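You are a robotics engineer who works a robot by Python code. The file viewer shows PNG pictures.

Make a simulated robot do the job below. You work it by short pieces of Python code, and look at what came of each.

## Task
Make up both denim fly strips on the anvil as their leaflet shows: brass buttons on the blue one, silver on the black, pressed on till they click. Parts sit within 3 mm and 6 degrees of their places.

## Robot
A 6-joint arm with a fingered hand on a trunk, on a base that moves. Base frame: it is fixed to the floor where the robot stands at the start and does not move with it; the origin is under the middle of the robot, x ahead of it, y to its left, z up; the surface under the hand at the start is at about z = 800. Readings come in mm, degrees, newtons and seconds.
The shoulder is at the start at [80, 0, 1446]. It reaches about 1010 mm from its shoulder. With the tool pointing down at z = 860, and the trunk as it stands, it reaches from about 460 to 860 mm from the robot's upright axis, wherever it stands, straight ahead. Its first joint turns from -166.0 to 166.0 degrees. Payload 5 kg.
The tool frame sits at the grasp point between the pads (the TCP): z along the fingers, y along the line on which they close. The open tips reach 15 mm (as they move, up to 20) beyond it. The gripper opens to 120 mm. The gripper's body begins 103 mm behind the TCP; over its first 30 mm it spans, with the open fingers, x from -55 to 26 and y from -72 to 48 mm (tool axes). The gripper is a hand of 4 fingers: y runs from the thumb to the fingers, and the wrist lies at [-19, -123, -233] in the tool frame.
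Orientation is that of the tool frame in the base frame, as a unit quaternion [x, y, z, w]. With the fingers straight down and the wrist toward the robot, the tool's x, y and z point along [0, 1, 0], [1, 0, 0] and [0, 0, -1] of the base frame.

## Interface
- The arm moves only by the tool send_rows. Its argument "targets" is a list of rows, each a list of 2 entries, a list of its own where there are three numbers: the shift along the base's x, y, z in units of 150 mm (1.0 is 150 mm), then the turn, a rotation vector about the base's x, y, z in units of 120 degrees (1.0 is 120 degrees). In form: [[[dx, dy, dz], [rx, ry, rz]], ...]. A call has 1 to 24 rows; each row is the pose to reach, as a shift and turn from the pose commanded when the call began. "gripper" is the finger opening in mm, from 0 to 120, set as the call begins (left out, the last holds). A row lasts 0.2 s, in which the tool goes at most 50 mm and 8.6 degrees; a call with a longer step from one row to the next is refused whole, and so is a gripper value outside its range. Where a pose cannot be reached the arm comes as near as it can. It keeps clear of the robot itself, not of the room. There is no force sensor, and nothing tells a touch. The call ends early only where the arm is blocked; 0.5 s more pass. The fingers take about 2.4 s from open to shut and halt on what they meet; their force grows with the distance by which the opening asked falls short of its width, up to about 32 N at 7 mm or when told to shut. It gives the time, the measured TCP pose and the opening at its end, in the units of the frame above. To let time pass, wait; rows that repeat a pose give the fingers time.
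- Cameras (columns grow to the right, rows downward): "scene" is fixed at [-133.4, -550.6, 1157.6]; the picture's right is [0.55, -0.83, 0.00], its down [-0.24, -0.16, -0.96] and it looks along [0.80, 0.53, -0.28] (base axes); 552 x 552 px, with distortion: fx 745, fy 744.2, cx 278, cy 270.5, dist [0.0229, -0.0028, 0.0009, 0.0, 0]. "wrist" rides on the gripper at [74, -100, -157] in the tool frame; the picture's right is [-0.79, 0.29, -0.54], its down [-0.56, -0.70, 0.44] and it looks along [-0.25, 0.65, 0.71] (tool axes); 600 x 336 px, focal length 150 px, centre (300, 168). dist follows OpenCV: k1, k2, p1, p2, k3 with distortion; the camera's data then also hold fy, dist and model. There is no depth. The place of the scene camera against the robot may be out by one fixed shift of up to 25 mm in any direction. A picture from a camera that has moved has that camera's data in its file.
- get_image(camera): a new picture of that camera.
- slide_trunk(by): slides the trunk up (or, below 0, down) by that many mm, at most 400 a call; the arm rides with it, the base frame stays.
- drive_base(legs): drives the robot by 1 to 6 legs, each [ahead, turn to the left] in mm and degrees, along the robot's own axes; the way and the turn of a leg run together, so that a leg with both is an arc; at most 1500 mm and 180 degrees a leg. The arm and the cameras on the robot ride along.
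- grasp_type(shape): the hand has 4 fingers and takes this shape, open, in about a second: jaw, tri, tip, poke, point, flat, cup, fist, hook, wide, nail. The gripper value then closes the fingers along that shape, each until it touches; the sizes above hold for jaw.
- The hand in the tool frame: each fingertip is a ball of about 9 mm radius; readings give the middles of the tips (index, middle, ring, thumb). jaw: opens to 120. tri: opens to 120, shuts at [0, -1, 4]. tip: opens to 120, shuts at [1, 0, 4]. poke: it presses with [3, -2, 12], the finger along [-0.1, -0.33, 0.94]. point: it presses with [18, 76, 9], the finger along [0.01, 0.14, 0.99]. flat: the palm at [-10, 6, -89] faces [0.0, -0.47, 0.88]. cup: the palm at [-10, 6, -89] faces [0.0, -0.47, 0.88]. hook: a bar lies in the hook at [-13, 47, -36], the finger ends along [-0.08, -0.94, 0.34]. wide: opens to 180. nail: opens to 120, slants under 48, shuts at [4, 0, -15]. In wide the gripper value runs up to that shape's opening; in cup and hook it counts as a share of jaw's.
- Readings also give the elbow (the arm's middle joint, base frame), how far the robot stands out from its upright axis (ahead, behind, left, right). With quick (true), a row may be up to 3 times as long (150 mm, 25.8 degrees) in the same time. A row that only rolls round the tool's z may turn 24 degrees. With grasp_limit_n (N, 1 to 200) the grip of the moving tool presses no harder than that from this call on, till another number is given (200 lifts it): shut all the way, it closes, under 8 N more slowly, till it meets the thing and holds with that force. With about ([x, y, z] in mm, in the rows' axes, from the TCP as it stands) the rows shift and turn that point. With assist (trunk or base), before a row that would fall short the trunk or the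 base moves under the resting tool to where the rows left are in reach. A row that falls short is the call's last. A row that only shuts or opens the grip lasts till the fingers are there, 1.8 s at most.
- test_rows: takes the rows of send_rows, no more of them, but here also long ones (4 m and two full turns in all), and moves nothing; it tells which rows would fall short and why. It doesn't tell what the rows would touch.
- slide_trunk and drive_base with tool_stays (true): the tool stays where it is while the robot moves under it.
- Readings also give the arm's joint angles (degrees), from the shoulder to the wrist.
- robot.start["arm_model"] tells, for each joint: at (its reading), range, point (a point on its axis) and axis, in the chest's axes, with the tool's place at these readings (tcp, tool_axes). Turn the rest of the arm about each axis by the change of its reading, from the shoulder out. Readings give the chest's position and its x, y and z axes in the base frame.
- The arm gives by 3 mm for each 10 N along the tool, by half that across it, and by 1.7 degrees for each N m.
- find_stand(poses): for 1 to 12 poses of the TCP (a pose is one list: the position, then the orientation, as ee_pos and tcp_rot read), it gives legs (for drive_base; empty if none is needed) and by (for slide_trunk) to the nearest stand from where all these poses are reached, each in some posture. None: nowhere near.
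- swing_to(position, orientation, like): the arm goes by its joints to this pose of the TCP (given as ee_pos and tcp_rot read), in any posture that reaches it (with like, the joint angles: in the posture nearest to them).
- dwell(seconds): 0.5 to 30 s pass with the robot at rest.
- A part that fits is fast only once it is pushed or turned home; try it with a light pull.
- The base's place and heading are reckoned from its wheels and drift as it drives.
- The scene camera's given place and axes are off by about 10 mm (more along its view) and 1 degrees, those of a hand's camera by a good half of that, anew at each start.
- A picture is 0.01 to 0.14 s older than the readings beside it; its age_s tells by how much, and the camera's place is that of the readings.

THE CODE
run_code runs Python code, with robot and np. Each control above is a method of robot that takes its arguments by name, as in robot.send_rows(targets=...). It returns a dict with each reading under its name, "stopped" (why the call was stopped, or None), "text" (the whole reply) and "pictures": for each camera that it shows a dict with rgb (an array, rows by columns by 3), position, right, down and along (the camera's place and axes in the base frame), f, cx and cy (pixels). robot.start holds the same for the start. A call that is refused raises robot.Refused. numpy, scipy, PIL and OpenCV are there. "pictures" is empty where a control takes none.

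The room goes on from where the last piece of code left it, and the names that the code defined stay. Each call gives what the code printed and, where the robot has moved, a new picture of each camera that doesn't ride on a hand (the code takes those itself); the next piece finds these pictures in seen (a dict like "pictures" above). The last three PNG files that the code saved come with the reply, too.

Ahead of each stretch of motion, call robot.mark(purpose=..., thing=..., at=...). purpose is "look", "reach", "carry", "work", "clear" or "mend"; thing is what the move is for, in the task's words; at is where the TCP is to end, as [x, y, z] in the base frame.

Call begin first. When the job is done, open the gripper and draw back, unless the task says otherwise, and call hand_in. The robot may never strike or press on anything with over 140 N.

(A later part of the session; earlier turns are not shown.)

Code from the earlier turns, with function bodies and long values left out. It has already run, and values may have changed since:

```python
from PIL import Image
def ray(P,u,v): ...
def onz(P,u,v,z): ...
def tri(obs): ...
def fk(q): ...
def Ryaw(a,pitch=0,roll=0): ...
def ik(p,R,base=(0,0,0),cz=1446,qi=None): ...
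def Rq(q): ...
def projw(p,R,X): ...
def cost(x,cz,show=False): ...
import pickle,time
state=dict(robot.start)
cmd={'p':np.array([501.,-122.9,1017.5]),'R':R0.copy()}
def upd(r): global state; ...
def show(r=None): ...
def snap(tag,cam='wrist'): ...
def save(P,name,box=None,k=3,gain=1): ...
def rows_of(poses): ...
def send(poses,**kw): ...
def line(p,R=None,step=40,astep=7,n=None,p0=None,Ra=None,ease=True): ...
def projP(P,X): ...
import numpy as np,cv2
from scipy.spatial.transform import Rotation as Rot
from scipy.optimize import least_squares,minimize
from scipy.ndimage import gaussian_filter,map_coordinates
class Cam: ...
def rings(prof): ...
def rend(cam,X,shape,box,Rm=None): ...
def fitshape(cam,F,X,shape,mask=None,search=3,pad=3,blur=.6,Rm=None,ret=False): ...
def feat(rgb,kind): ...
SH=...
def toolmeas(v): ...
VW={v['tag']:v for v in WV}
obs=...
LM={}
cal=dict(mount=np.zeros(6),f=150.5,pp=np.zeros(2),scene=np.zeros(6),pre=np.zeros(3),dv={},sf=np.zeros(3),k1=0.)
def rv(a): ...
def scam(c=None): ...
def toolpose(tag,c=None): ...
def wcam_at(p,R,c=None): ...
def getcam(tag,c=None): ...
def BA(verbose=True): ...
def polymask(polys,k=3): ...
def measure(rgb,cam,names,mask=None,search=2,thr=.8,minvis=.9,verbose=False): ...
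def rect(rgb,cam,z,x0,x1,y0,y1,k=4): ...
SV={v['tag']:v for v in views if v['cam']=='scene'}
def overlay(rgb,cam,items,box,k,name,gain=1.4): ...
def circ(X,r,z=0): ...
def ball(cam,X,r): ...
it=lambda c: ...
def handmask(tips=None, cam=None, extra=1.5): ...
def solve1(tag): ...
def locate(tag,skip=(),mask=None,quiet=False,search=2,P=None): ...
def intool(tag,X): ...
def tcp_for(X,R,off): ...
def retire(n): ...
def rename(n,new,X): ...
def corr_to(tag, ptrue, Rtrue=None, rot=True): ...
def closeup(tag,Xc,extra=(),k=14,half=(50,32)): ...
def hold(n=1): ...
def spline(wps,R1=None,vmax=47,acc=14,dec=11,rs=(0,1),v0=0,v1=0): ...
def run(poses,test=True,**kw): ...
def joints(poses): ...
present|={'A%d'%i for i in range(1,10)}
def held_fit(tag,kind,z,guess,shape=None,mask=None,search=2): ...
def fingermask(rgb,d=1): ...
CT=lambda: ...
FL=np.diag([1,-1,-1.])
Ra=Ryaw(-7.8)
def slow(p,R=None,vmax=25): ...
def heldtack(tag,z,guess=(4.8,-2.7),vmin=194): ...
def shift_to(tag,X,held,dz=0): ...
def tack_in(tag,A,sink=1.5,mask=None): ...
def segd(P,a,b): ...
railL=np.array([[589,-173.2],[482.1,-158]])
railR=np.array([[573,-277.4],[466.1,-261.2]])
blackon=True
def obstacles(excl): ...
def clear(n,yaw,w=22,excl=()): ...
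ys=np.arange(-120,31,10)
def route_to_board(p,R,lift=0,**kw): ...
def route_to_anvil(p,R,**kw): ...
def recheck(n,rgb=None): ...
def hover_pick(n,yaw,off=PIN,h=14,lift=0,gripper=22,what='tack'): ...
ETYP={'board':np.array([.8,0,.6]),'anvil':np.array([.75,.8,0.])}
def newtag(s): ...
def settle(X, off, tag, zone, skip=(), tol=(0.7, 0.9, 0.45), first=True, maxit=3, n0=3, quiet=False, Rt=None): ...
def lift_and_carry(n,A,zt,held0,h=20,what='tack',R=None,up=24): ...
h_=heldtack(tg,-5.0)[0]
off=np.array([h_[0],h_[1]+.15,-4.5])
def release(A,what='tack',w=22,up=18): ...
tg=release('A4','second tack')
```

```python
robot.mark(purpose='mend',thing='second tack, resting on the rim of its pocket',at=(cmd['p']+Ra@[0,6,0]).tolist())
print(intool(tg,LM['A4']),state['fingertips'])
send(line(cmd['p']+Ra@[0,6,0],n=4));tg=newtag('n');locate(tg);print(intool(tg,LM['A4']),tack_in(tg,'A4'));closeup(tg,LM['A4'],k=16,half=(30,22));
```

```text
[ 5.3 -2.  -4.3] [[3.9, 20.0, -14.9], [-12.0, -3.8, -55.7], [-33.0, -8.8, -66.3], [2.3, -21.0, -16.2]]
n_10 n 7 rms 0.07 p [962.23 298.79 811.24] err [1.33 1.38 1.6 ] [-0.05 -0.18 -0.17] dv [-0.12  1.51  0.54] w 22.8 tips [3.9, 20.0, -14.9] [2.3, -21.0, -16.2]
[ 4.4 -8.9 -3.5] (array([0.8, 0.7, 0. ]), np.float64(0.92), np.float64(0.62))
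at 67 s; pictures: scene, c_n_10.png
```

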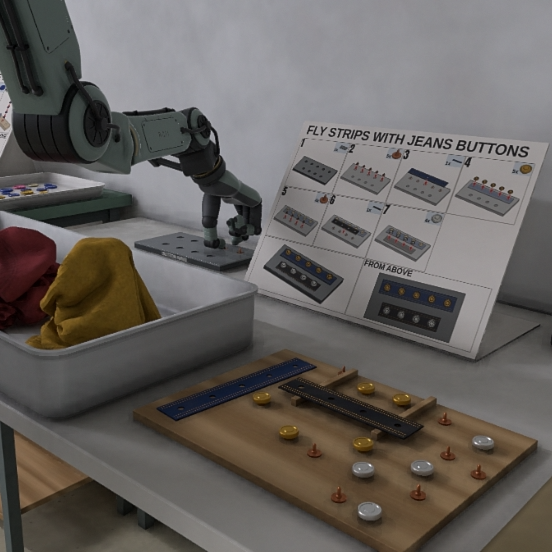

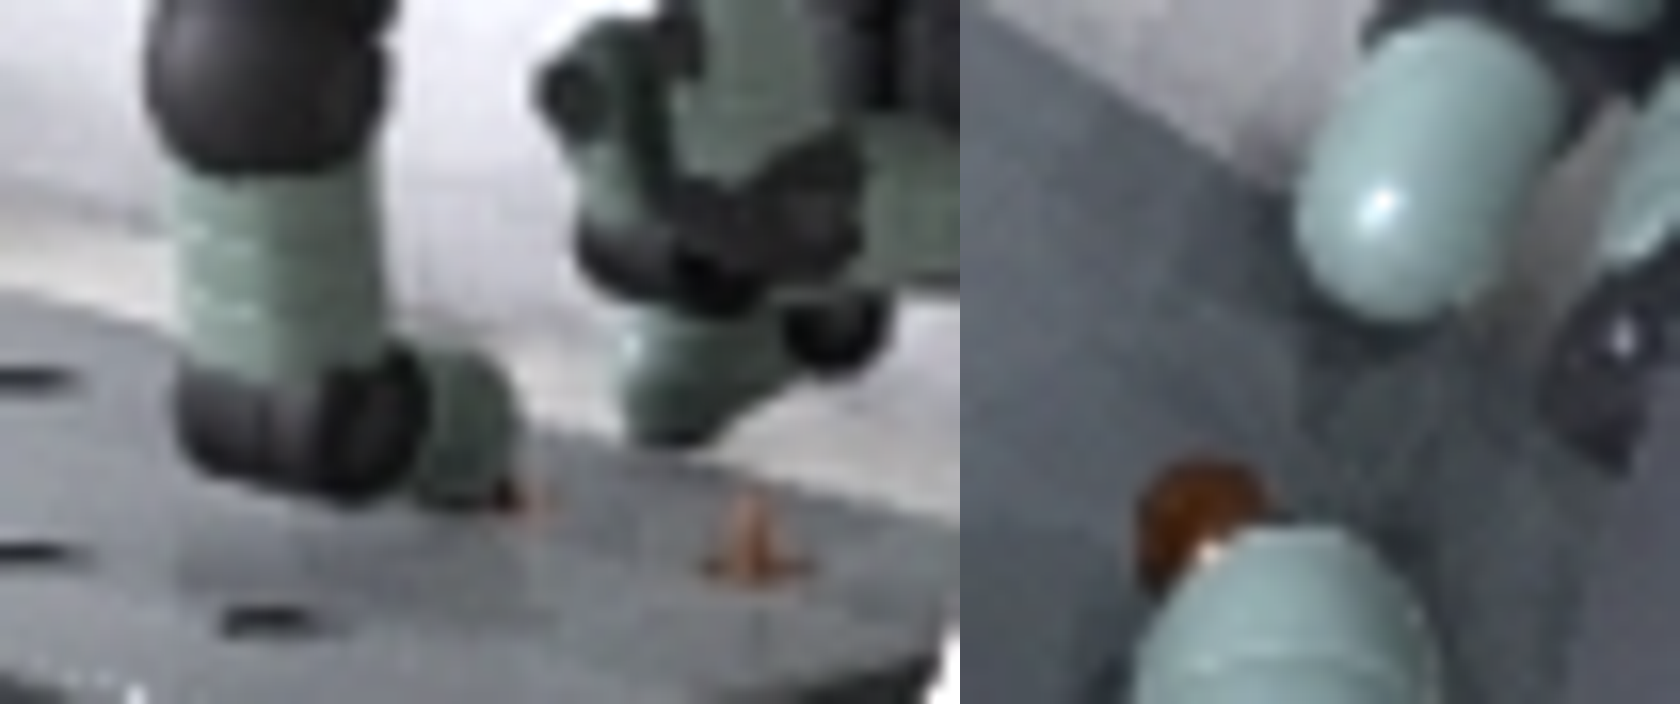

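```python
robot.mark(purpose='clear',thing='second tack',at=(cmd['p']+[-6,0,18]).tolist())
send(line(cmd['p']+Ra@[0,-6,0]+[0,0,18],n=3));tg=newtag('u');locate(tg);print(tack_in(tg,'A4'));closeup(tg,LM['A4'],k=16,half=(30,22));
def seat_check(tag,A,k=24):
    c=getcam(tag);u,v=c.proj(LM[A]).astype(int);X=LM[A]
    it=[(circ(X,7.25),(0,255,0)),(X+[0,0,9.3],(255,255,0)),(X+[0,0,1.],(0,255,255))]
    a=overlay(VW[tag]['rgb'],c,it,(u-11,v-11,u+13,v+11),k,None,1.8)
    u,v=scam().proj(X).astype(int)
    b=overlay(SV[tag]['rgb'],scam(),it[1:2],(u-11,v-13,u+13,v+9),k,None,1.6)
    return np.hstack([a,b])
Image.fromarray(np.vstack([seat_check('a5u','A5'),seat_check(tg,'A4')])).save('b.png')
```

```text
u_11 n 7 rms 0.07 p [956.69 298.21 830.21] err [ 1.74 -0.02  2.58] [-0.05 -0.26 -0.15] dv [0.02 0.36 0.05] w 22.8 tips [3.9, 20.0, -14.9] [2.3, -21.0, -16.2]
(array([0.4, 0.3, 0. ]), np.float64(0.98), np.float64(0.99))
at 68 s; pictures: scene, c_u_11.png, b.png
```

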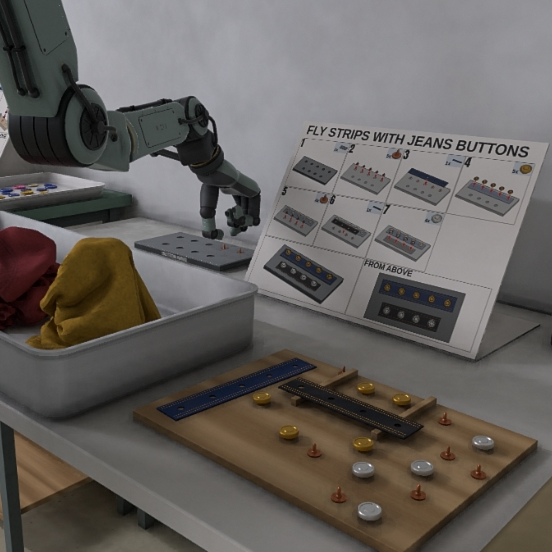

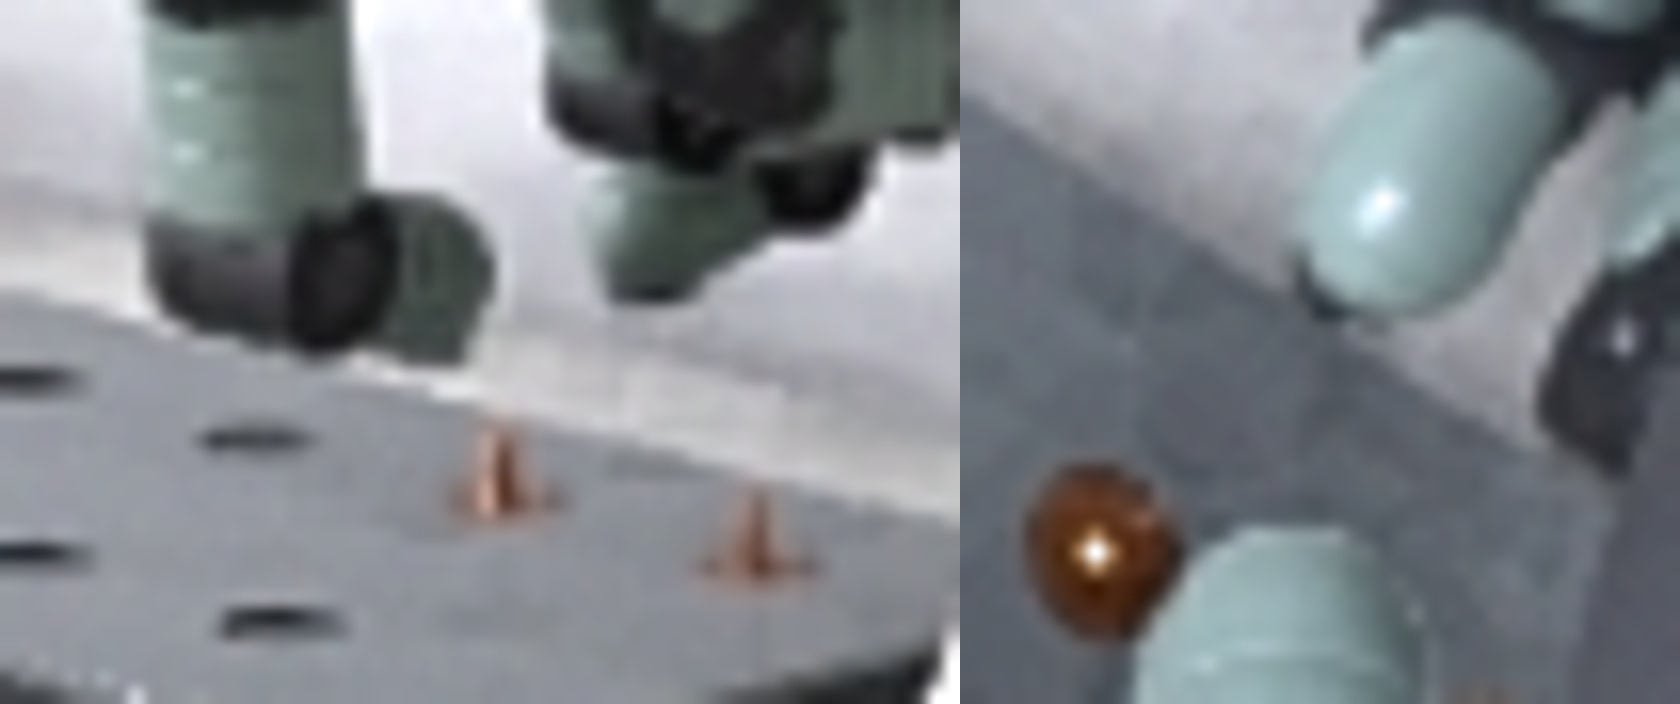

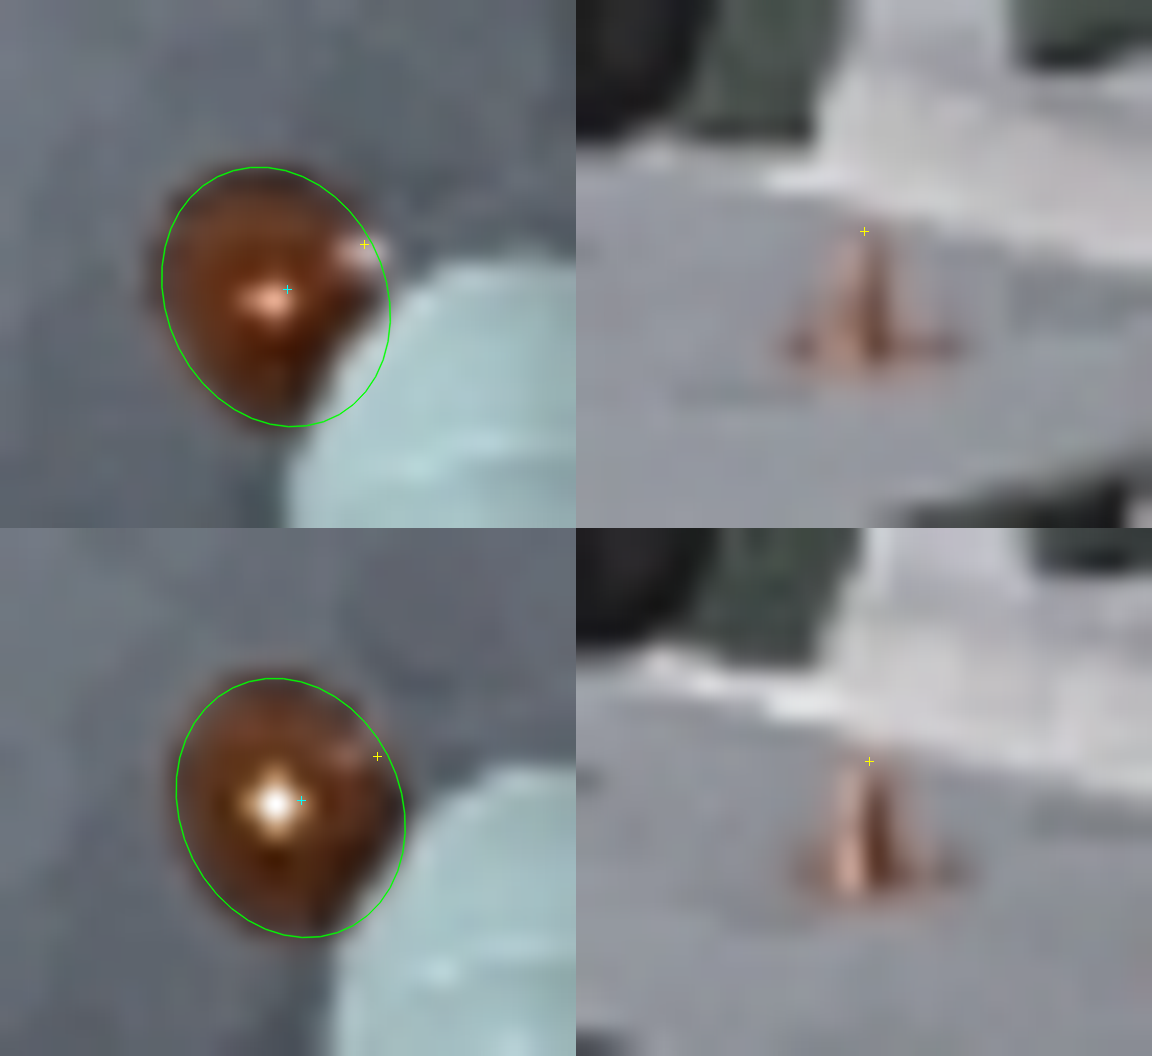

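```python
def obstacles(excl):
    P=[];r=[]
    for n in present:
        if n[0] in 'TGV' and n not in excl: P.append(LM[n][:2]);r.append(3.5 if n[0]=='T' else 9.5)
    for ra in(railL,railR):
        for t in np.linspace(0,1,40): P.append(ra[0]+(ra[1]-ra[0])*t);r.append(3.5)
    if blackon:
        for t in np.linspace(0,1,40): P.append(LM['K1'][:2]+(LM['K4']-LM['K1'])[:2]*t);r.append(19)
    return np.array(P),np.array(r)
print('    ',ys)
for n in ('T2','T4','T5','T6','T7'): print(n,np.array([clear(n,y,22) for y in ys]).round().astype(int))
def settle(X,off,tag,zone,skip=(),tol=(.7,.9,.45),first=True,maxit=3,n0=3,quiet=False,Rt=None,keep=.5):
    for it in range(maxit):
        v=VW[tag];e=intool(tag,X)-off
        if not(first and it==0) and np.all(np.abs(e)<=tol): break
        d=shift_to(tag,X,off)
        if first and it==0:
            d=d+(1-keep)*(v['err']-ETYP[zone]);p=cmd['p']+d
            ps_=line(p+[0,0,min(3,abs(d[2])*.3)],Rt,n=n0-1,ease=False)+[(p,cmd['R'] if Rt is None else Rt)]
        else: ps_=line(cmd['p']+d*.85,n=1,ease=False)
        send(ps_);tag=newtag('s');locate(tag,skip=skip,quiet=quiet);print('   off by',(intool(tag,X)-off).round(2).tolist())
    return tag
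ETYP['board']=np.array([.4,-.3,1.]);ETYP['anvil']=np.array([1.1,.7,.4])
PIN=np.array([4.1,-1.2,-4.9])
def pick_tack(n,yaw,what,off=None):
    off=PIN if off is None else off
    if recheck(n) is None: print('check by the wrist camera')
    hover_pick(n,yaw,off,what=what)
    assert n in obs[n+'h'],'tack not seen'
    tg=settle(LM[n],off,n+'h','board',tol=(.8,1.8,.5))
    send(hold(2),gripper=0,grasp_limit_n=5)
    tg=newtag('g');locate(tg,skip=[n]);closeup(tg,LM[n],k=12);return tg
```

```text
[-120 -110 -100  -90  -80  -70  -60  -50  -40  -30  -20  -10    0   10   20   30]
T2 [ -9 -15 -20 -13  -7  -1  -6 -12 -12  -7   0   7  14  15  11   7]
T4 [-11 -17 -16  -9  -4   2   6  10   9   3  -4 -11 -17 -13  -6   1]
T5 [  1   3  -4  -9 -10  -5   2   9   5  -1  -6  -7  -7 -13 -19 -13]
T6 [ -7 -13 -10  -4   3  -3 -10 -13 -10  -3   5   4  -3  -8  -9  -5]
T7 [ -8 -12 -15 -15 -12  -5   0  -6 -13 -19 -12 -16 -18 -11  -3   4]
at 68 s; pictures: none, as the robot has not moved
```

```python
tg=pick_tack('T4',-50,'third tack');show()
```

```text
T4 scene offset px [-0.03, 0.07]
23 rows
T4h n 13 rms 0.26 p [ 356.94 -286.52  818.96] err [ 1.5  -1.05 -0.  ] [-0.28 -0.07 -0.26] dv [ 0.79 -0.66 -0.64] w 22.9 tips [3.9, 20.0, -14.9] [2.3, -21.0, -16.2]
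T4 in tool [ 3.6 -3.   9.1]
Traceback (most recent call last):
  File "code48", line 2, in <module>
    tg=pick_tack('T4',-50,'third tack');show()
  File "code47", line 30, in pick_tack
    assert n in obs[n+'h'],'tack not seen'
           ^^^^^^^^^^^^^^^
AssertionError: tack not seen
at 73 s; pictures: scene
```

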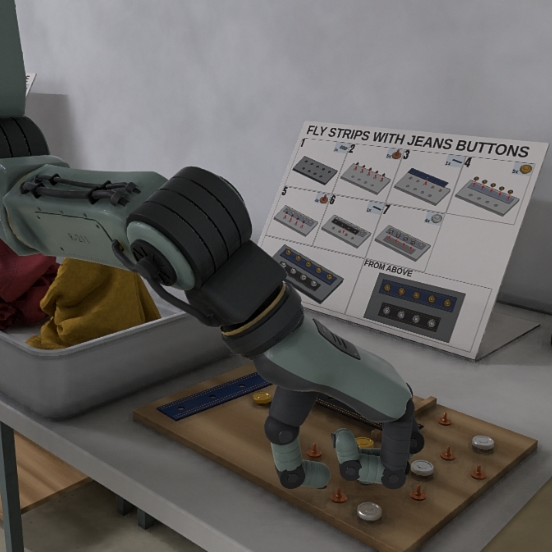

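```python
t0=time.time();BA(False);print(time.time()-t0,cal['mount'],cal['f'],cal['pp']);ZB=float(np.mean([LM[n][2] for n in LM if n[0]=='T']));ZA=LM['A1'][2];print(ZB,ZA)
print([intool(t,LM['T1']) for t in('t1e','t1f','t1h2')],intool('s_1',LM['T3']),intool('g_2',LM['T3']),intool('s_7',LM['A4']),intool('a5e',LM['A5']))
def relocate(tag):
    p,R=toolpose(tag);v=VW[tag];v['err']=p-v['cmd'][0];v['rerr']=Rot.from_matrix(R@v['cmd'][1].T).as_rotvec(degrees=True)
relocate('T4h');recheck('T4');print(intool('T4h',LM['T4']))
for t in ('T4h','T3h'):
    o=np.array(list(obs[t].values()));X=np.array([LM[n] for n in obs[t]]);e=getcam(t).proj(X)-o[:,:2];print({n:x.round(2).tolist() for n,x in zip(obs[t],e)})
```

```text
16.032151222229004 [-1.2  3.2  1.4 -0.5  0.4  0.9] 150.43386159058085 [-0.2  0.4]
810.0306876977434 814.78235843943
[array([ 2.7,  0.7, -4.9]), array([ 3.1,  1.4, -5.5]), array([ 3.9,  1.2, -5.4])] [ 4.4  1.1 -5.3] [ 4.4  1.  -4.4] [ 5.8 -2.  -4.3] [ 5.3 -2.7 -5. ]
T4 scene offset px [-0.08, 0.1]
[ 3.8 -2.7  9.1]
{'G4': [0.04, -0.12], 'G3': [-0.07, -0.12], 'T7': [-0.08, -0.1], 'G6': [-0.06, 0.08], 'T2': [0.22, 0.08], 'T8': [0.17, -0.08], 'V1': [-0.24, 0.2], 'G2': [-0.04, -0.05], 'V3': [-0.17, 0.22], 'T9': [0.13, 0.06], 'T6': [-0.03, -0.07], 'V2': [-0.02, -0.07], 'G5': [0.09, -0.06]}
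{'B2': [-0.06, 0.01], 'G4': [-0.08, -0.23], 'G3': [0.01, 0.03], 'T7': [-0.0, 0.13], 'G6': [0.25, -0.08], 'T2': [-0.1, 0.04], 'T8': [0.0, 0.17], 'G2': [0.11, -0.07], 'T9': [-0.0, 0.07], 'B4': [-0.0, 0.01], 'B3': [-0.11, 0.06], 'T6': [-0.01, -0.06], 'B1': [-0.0, -0.0], 'B5': [0.04, 0.02], 'G5': [-0.06, -0.06]}
at 73 s; pictures: none, as the robot has not moved
```

```python
PIN=np.array([4.6,-1.,-4.9])
def grab_tack(n,tag,off=None):
    off=PIN if off is None else off
    tg=settle(LM[n],off,tag,'board',tol=(.8,1.8,.5))
    send(hold(2),gripper=0,grasp_limit_n=5)
    tg=newtag('g');locate(tg,skip=[n]);print('board z in tool',intool(tg,LM[n]));closeup(tg,LM[n],k=12);return tg
def carry_tack(n,A,what):
    t,tg=lift_and_carry(n,A,-4.5,(5.4,-2.8),what=what)
    assert 2<state['width']<8
    ps_=route_to_anvil(t+[0,0,20],Ra);run(ps_)
    tg=newtag('h');locate(tg);print(intool(tg,LM[A]),heldtack(tg,-5.));closeup(tg,LM[A],k=16,half=(30,22));return tg
tg=grab_tack('T4','T4h')
tg=carry_tack('T4','A3','third tack to the anvil')
```

```text
s_12 n 13 rms 0.20 p [ 354.9  -285.76  803.75] err [ 0.76 -0.83 -0.81] [-0.25 -0.19 -0.07] dv [ 0.93 -0.69 -0.43] w 23.2 tips [3.9, 20.0, -14.9] [2.3, -21.0, -16.2]
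   off by [0.26, -0.26, -1.38]
s_13 n 13 rms 0.12 p [ 354.57 -285.63  805.25] err [ 0.41 -1.02 -0.49] [-0.32 -0.13 -0.12] dv [ 0.38 -0.79 -0.27] w 21.8 tips [3.7, 20.5, -14.5] [2.3, -21.0, -16.2]
   off by [0.42, 0.04, 0.1]
g_14 n 13 rms 0.14 p [ 354.44 -285.64  805.69] err [ 0.28 -1.02 -0.05] [-0.32 -0.11 -0.13] dv [ 0.34 -0.69 -0.02] w 3.4 tips [5.6, 10.2, -13.6] [2.5, -15.9, -16.4]
board z in tool [ 5.1 -0.9 -4.4]
lifted; width 3.3 [5.6, 10.2, -13.6] [2.5, -15.9, -16.4]
h_16 n 6 rms 0.06 p [962.45 339.7  831.06] err [ 1.03 -0.24  0.73] [-0.12 -0.17 -0.11] dv [-0.04 -0.06  0.23] w 2.7 tips [5.9, 9.1, -13.7] [2.5, -15.9, -16.4]
[ 5.5 -3.9 16.2] (array([ 6.7, -4.2, -5. ]), np.float64(0.9005308831700738))
at 82 s; pictures: scene, c_g_14.png, c_l_15.png, c_h_16.png
```

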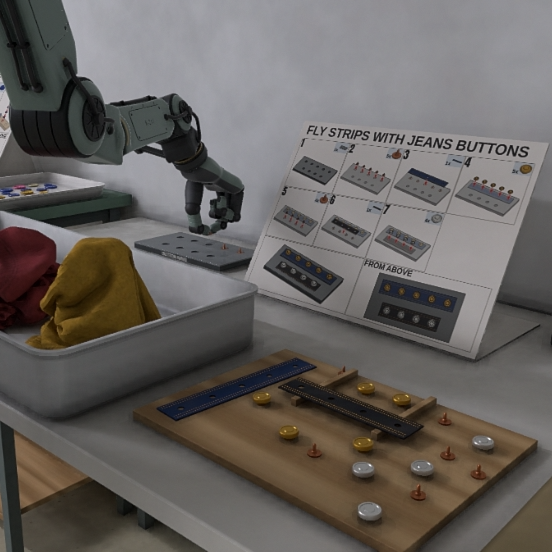

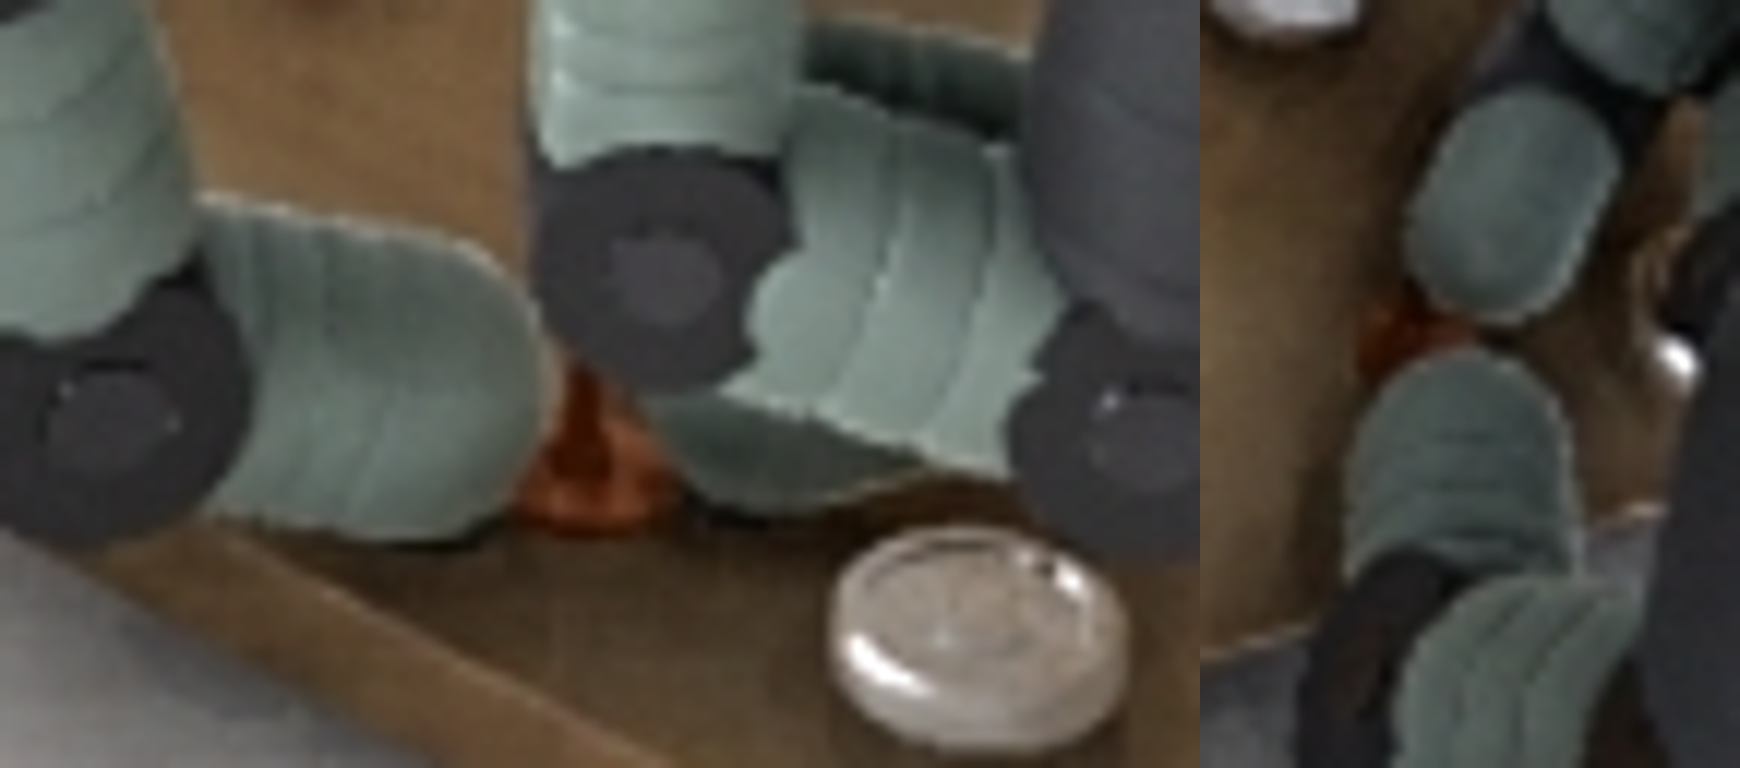

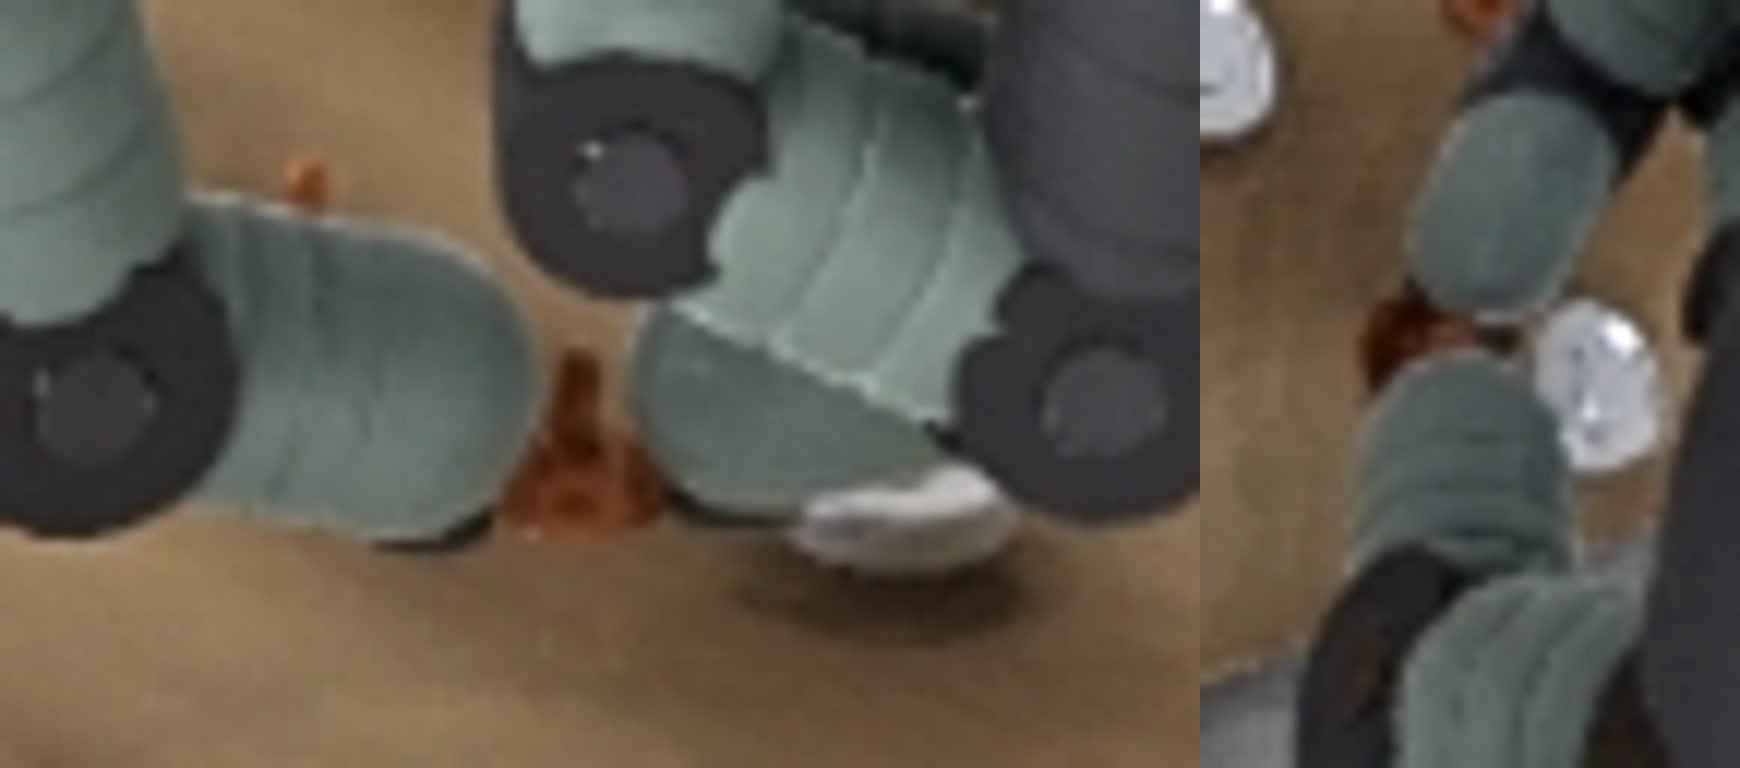

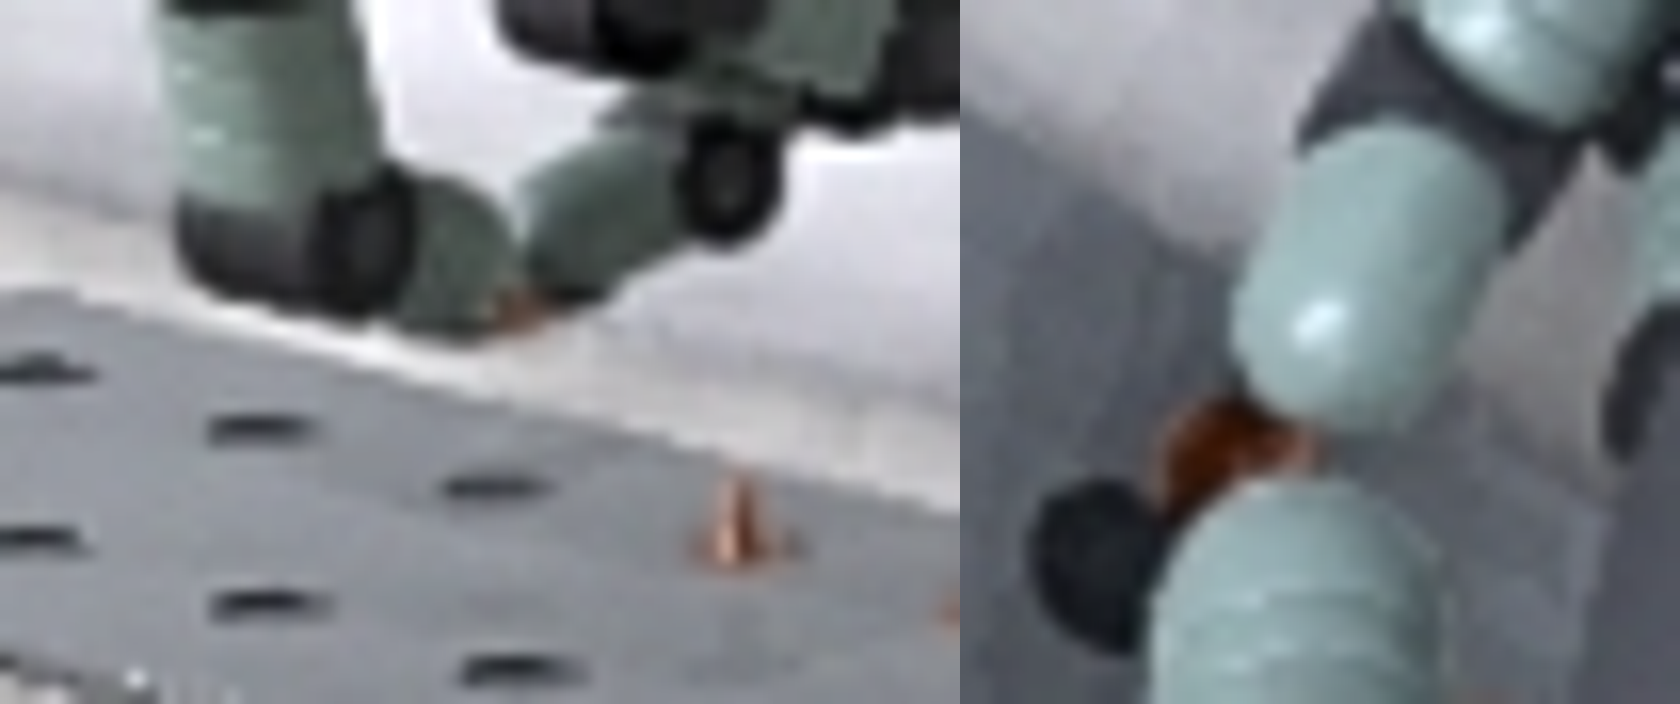

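```python
def heldtack2(tag,z=-5.,guess=(5.5,-3.2)):
    rgb=VW[tag]['rgb'].astype(float);m=fingermask(rgb);F=rgb[...,0]-.84*rgb[...,2];F=np.clip(F,-5,45)
    r=fitshape(CT(),F,np.array([*guess,z]),SH['tack'],m,search=1,Rm=FL);return CT().onz(r[0],z).round(2).tolist(),round(float(r[1]),2)
for t in('an1','a5h','a5d','a5e','h_4','s_5','s_6','s_7','s_8',tg): print(t,heldtack2(t),heldtack(t,-5.)[0],intool(t,LM['A5' if t[0]=='a' else 'A4']))
def place_tack(A,tg):
    h1=np.array(heldtack2(tg)[0]);off=np.array([h1[0],h1[1]-.1,-3.5])
    tg=settle(LM[A],off,tg,'anvil',skip=[A],tol=(9,9,9),maxit=1)
    for it in range(3):
        h2=np.array(heldtack2(tg)[0]);off[:2]=(h1+h2)[:2]/2-[0,.1];e=intool(tg,LM[A])-off;print('held',h1,h2,'off by',e.round(2).tolist())
        if np.hypot(*e[:2])<.5 and -1<e[2]<1.2 or it==2: break
        d=shift_to(tg,LM[A],off);send(line(cmd['p']+d*.85,n=1,ease=False));tg=newtag('s');locate(tg,skip=[A])
    closeup(tg,LM[A],k=16,half=(30,22));return tg
tg=place_tack('A3',tg)
```

```text
an1 ([5.44, -2.91, -5.0], 0.9) [ 5.3 -2.6 -5. ] [-28.5  71.8  85.7]
a5h ([5.74, -2.55, -5.0], 0.89) [ 6.  -2.8 -5. ] [ 3.2 -3.4  3.7]
a5d ([5.73, -2.37, -5.0], 0.89) [ 6.2 -2.6 -5. ] [ 6.6 -2.4 -4.8]
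a5e ([5.45, -2.17, -5.0], 0.88) [ 5.7 -2.3 -5. ] [ 5.3 -2.7 -5. ]
h_4 ([5.16, -2.66, -5.0], 0.89) [ 5.3 -2.7 -5. ] [ 4.4 -5.5 16.2]
s_5 ([5.08, -2.55, -5.0], 0.9) [ 5.5 -2.8 -5. ] [ 5.1 -4.4 -4.6]
s_6 ([5.22, -2.13, -5.0], 0.89) [ 5.7 -2.3 -5. ] [ 5.9 -2.  -4.4]
s_7 ([5.13, -2.37, -5.0], 0.89) [ 5.6 -2.5 -5. ] [ 5.8 -2.  -4.3]
s_8 ([5.59, -2.88, -5.0], 0.91) [ 5.9 -2.8 -5. ] [ 5.7 -2.2 -4.3]
h_16 ([6.62, -4.01, -5.0], 0.91) [ 6.7 -4.2 -5. ] [-36.4  -3.8  16.3]
s_17 n 6 rms 0.06 p [963.3  338.95 811.2 ] err [1.81 0.64 0.4 ] [-0.08 -0.25 -0.09] dv [-1.02 -0.12 -0.07] w 2.7 tips [5.9, 9.1, -13.7] [2.5, -15.9, -16.4]
   off by [-0.51, -0.68, -0.16]
held [ 6.6 -4.  -5. ] [ 6.6 -4.4 -5. ] off by [-0.51, -0.48, -0.16]
s_18 n 5 rms 0.05 p [962.08 339.18 811.16] err [1.06 1.24 0.23] [-0.1  -0.28 -0.11] dv [-0.7  -0.2  -0.04] w 2.7 tips [5.9, 9.1, -13.7] [2.5, -15.9, -16.4]
held [ 6.6 -4.  -5. ] [ 6.4 -4.1 -5. ] off by [-0.47, 0.58, -0.2]
s_19 n 6 rms 0.05 p [962.6  338.52 812.15] err [1.14 1.05 1.04] [-0.06 -0.25 -0.14] dv [ 0.37 -0.13  0.09] w 2.7 tips [5.9, 9.1, -13.7] [2.5, -15.9, -16.4]
held [ 6.6 -4.  -5. ] [ 6.7 -4.3 -5. ] off by [-0.03, 0.1, 0.79]
at 84 s; pictures: scene, c_s_19.png
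```

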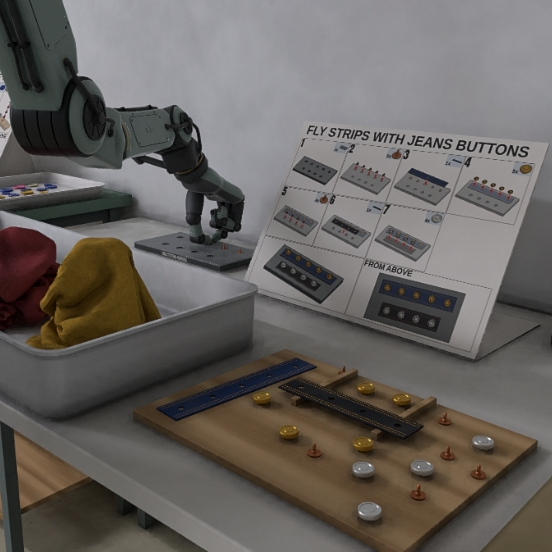

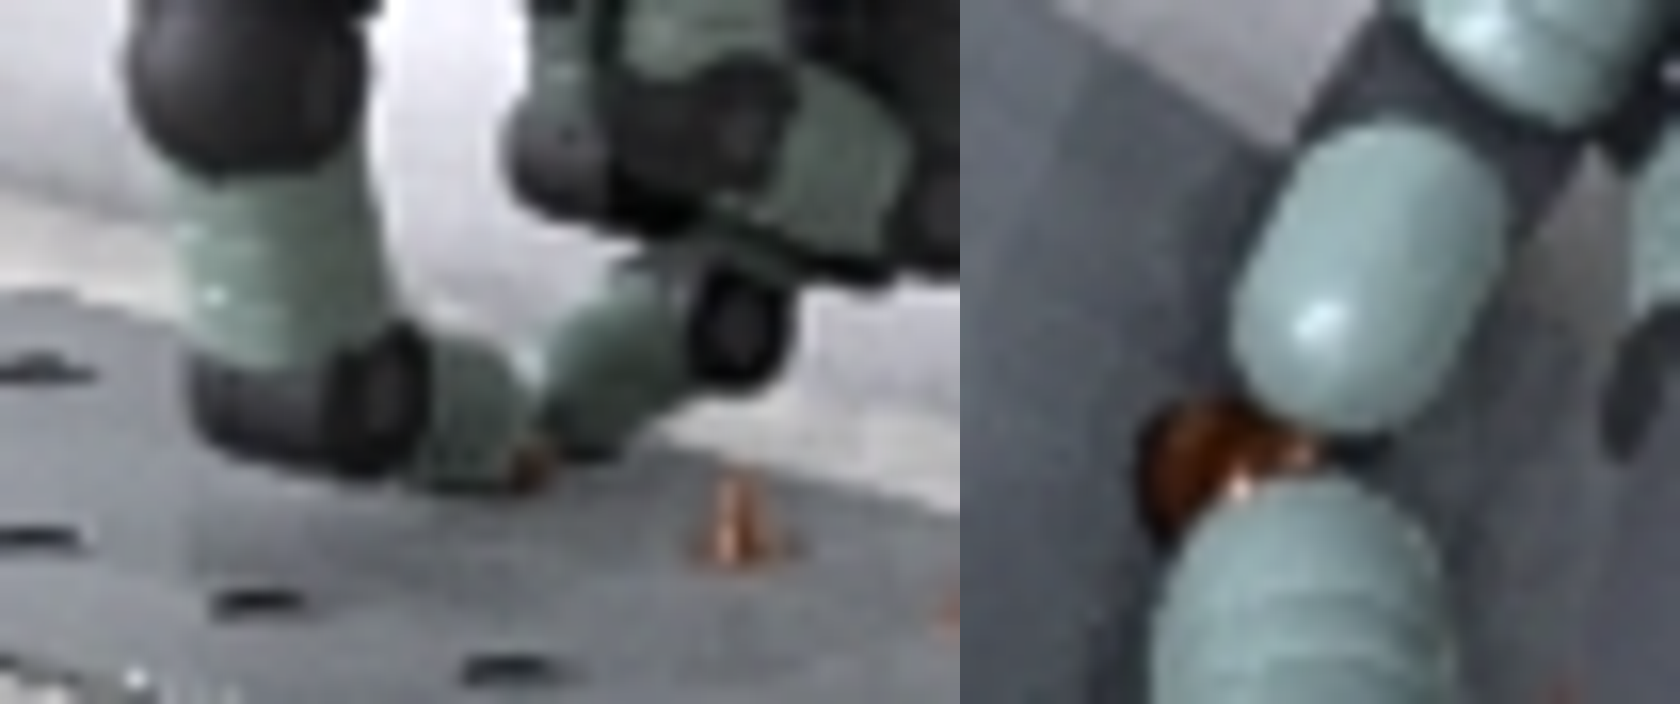

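```python
tg=release('A3','third tack');Image.fromarray(np.vstack([seat_check('a5o','A5'),seat_check(tg,'A3')])).save('b.png')
```

```text
after opening (array([-0.6,  0.7,  0. ]), np.float64(0.95), np.float64(0.88))
at 86 s; pictures: scene, c_o_20.png, b.png
```

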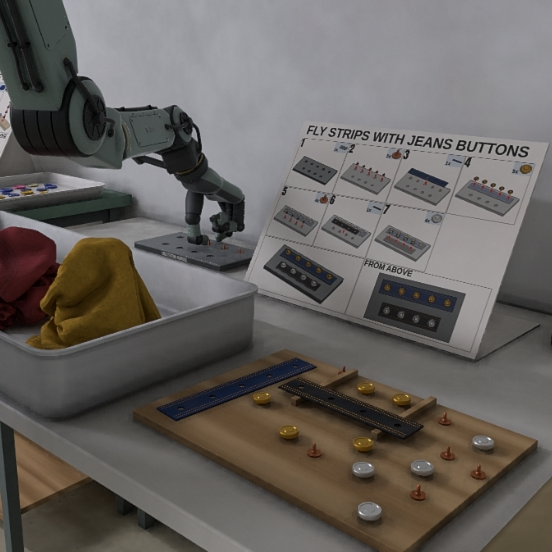

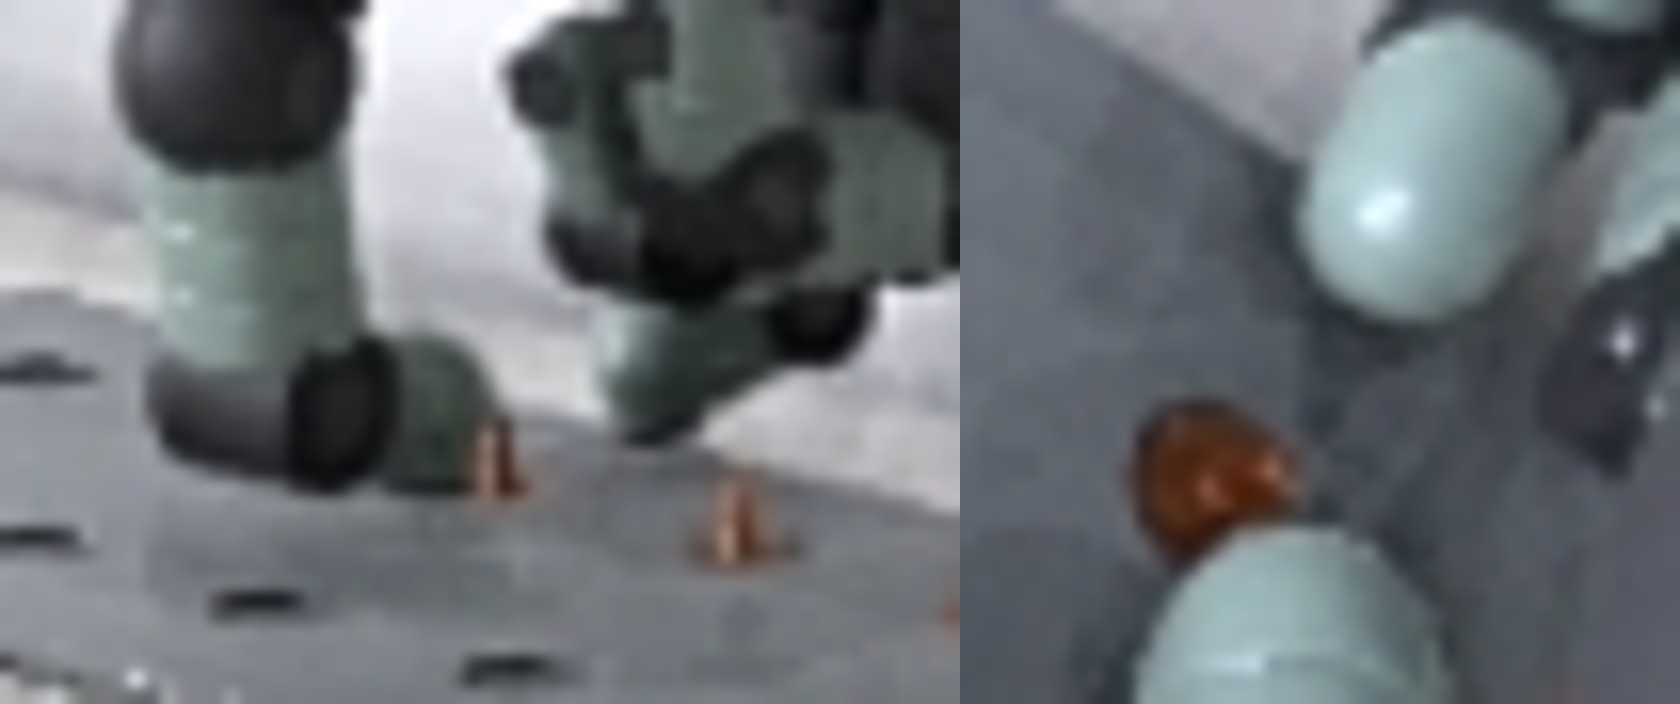

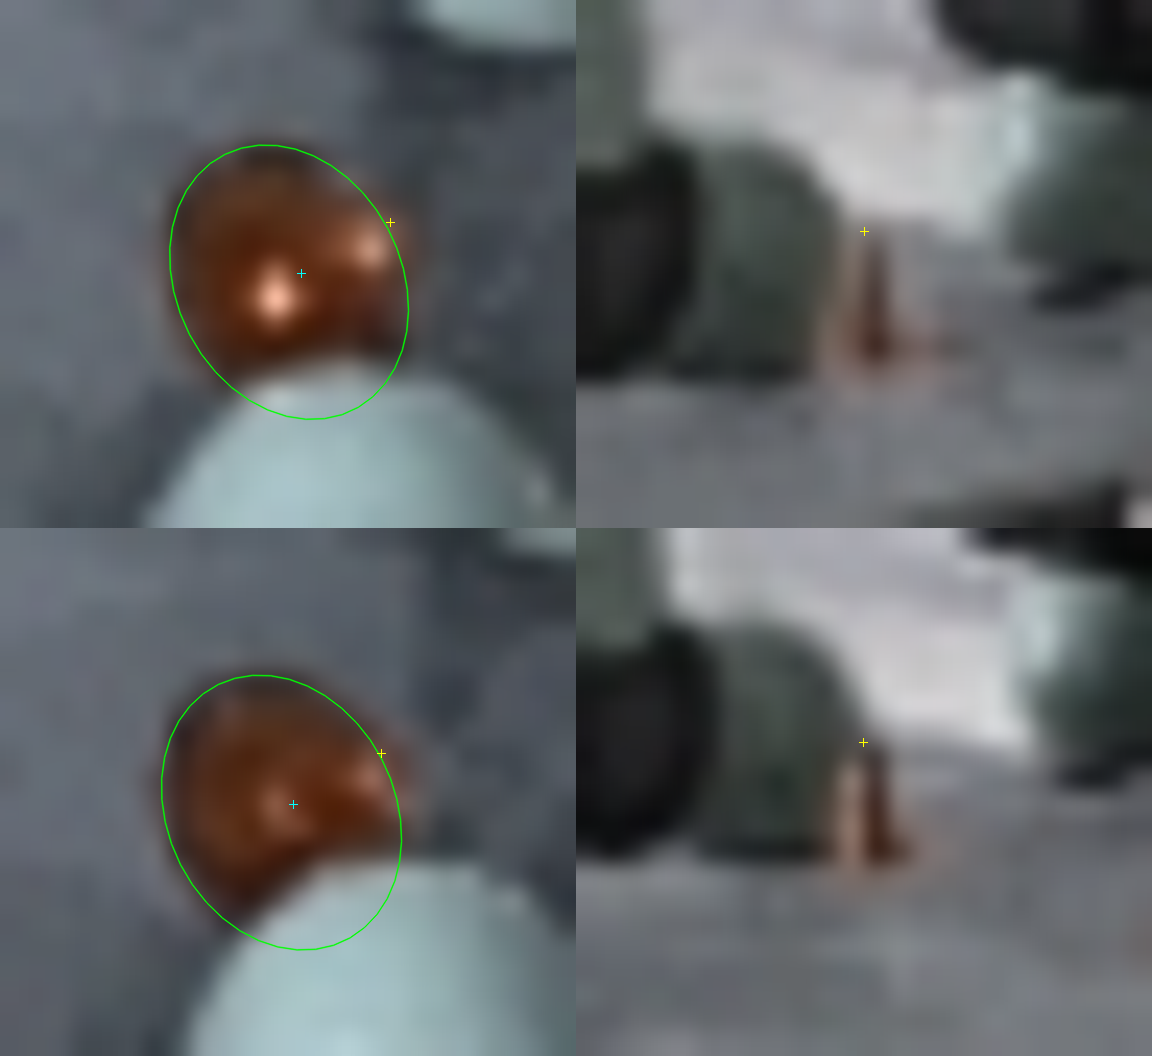

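```python
def anvil_frame():
    A=np.array([LM['A%d'%i] for i in range(1,10)]);m=np.array([[0,84],[0,42],[0,0],[0,-42],[0,-84],[-56,63],[-56,21],[-56,-21],[-56,-63.]])
    f=lambda x:((m*[x[4],x[3]])@rv([0,0,x[2]])[:2,:2].T+x[:2]-A[:,:2]).ravel()
    r=least_squares(f,[960,346,-7.8,1,1]);return r.x,r.fun
ax,ares=anvil_frame();print(ax.round(3).tolist(),ares.round(2).tolist())
AR=rv([0,0,ax[2]]);AO=np.array([ax[0],ax[1],ZA])
def aw(n,t,z=0): return AO+np.stack(np.broadcast_arrays(n,t,z),-1).astype(float)@AR.T
def edge_line(g,cam,mask,along,pos,rng,sgn):
    s=np.arange(rng[0],rng[1],2.);d=np.arange(-6,6.01,.1);out=[]
    for a in s:
        c=pos+sgn*d;X=aw(c,a) if along=='t' else aw(a,c);uv=cam.proj(X)
        if uv.min()<2 or uv[:,0].max()>597 or uv[:,1].max()>333 or not mask[uv[:,1].round().astype(int),uv[:,0].round().astype(int)].all(): continue
        f=map_coordinates(g,uv.T[::-1],order=3,prefilter=False);inn=f[:20].mean();dv_=np.abs(f-inn);k=np.argmax(dv_>max(8,.13*inn))
        if k<20: continue
        sg=np.sign(f[k]-inn);pk=(sg*(f[k:k+25]-inn)).max();j=20+np.argmax(sg*(f[20:]-inn)>pk/2);out.append((a,c[j]))
    out=np.array(out)
    if len(out)<8: return None
    p=np.polyfit(out[:,0],out[:,1],1)
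    for _ in range(2):
        k=np.abs(np.polyval(p,out[:,0])-out[:,1])<.8
        if k.sum()<6: return None
        p=np.polyfit(out[k,0],out[k,1],1)
    return p
from scipy.ndimage import spline_filter
def corners(tag,mask=None):
    v=VW[tag];g=spline_filter(v['rgb'].astype(float).mean(2));c=getcam(tag);m=handmask(v['st']['fingertips']) if mask is None else mask
    L=edge_line(g,c,m,'n',119,(-80,26),1);Bk=edge_line(g,c,m,'t',31.5,(50,114),1);Fr=edge_line(g,c,m,'t',-87,(50,114),-1);o={}
    for nm,E in(('C1',Bk),('C2',Fr)):
        if L is None or E is None: continue
        t=119
        for _ in range(3): n=np.polyval(E,t);t=np.polyval(L,n)
        o[nm]=(n,t)
    return o
for t in('an1','a5h','a5u','h_4','u_11','h_16','s_19'): print(t,{k:np.round(v,2).tolist() for k,v in corners(t).items()})
```

```text
[959.449, 345.692, -7.794, 0.999, 1.001] [-0.04, -0.06, -0.03, 0.02, 0.07, 0.03, 0.07, -0.01, -0.07, 0.07, 0.01, 0.01, 0.03, 0.07, 0.02, 0.01, -0.06, -0.13]
an1 {'C1': [31.98, 119.81], 'C2': [-88.86, 119.92]}
a5h {'C1': [32.04, 119.97], 'C2': [-88.03, 119.93]}
a5u {'C1': [31.76, 119.94], 'C2': [-88.11, 119.85]}
h_4 {'C1': [31.31, 119.85], 'C2': [-88.14, 120.26]}
u_11 {'C1': [31.29, 119.82], 'C2': [-88.08, 120.19]}
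h_16 {'C1': [31.74, 119.87], 'C2': [-86.76, 119.99]}
s_19 {'C1': [32.18, 119.83], 'C2': [-86.12, 120.04]}
at 86 s; pictures: none, as the robot has not moved
```

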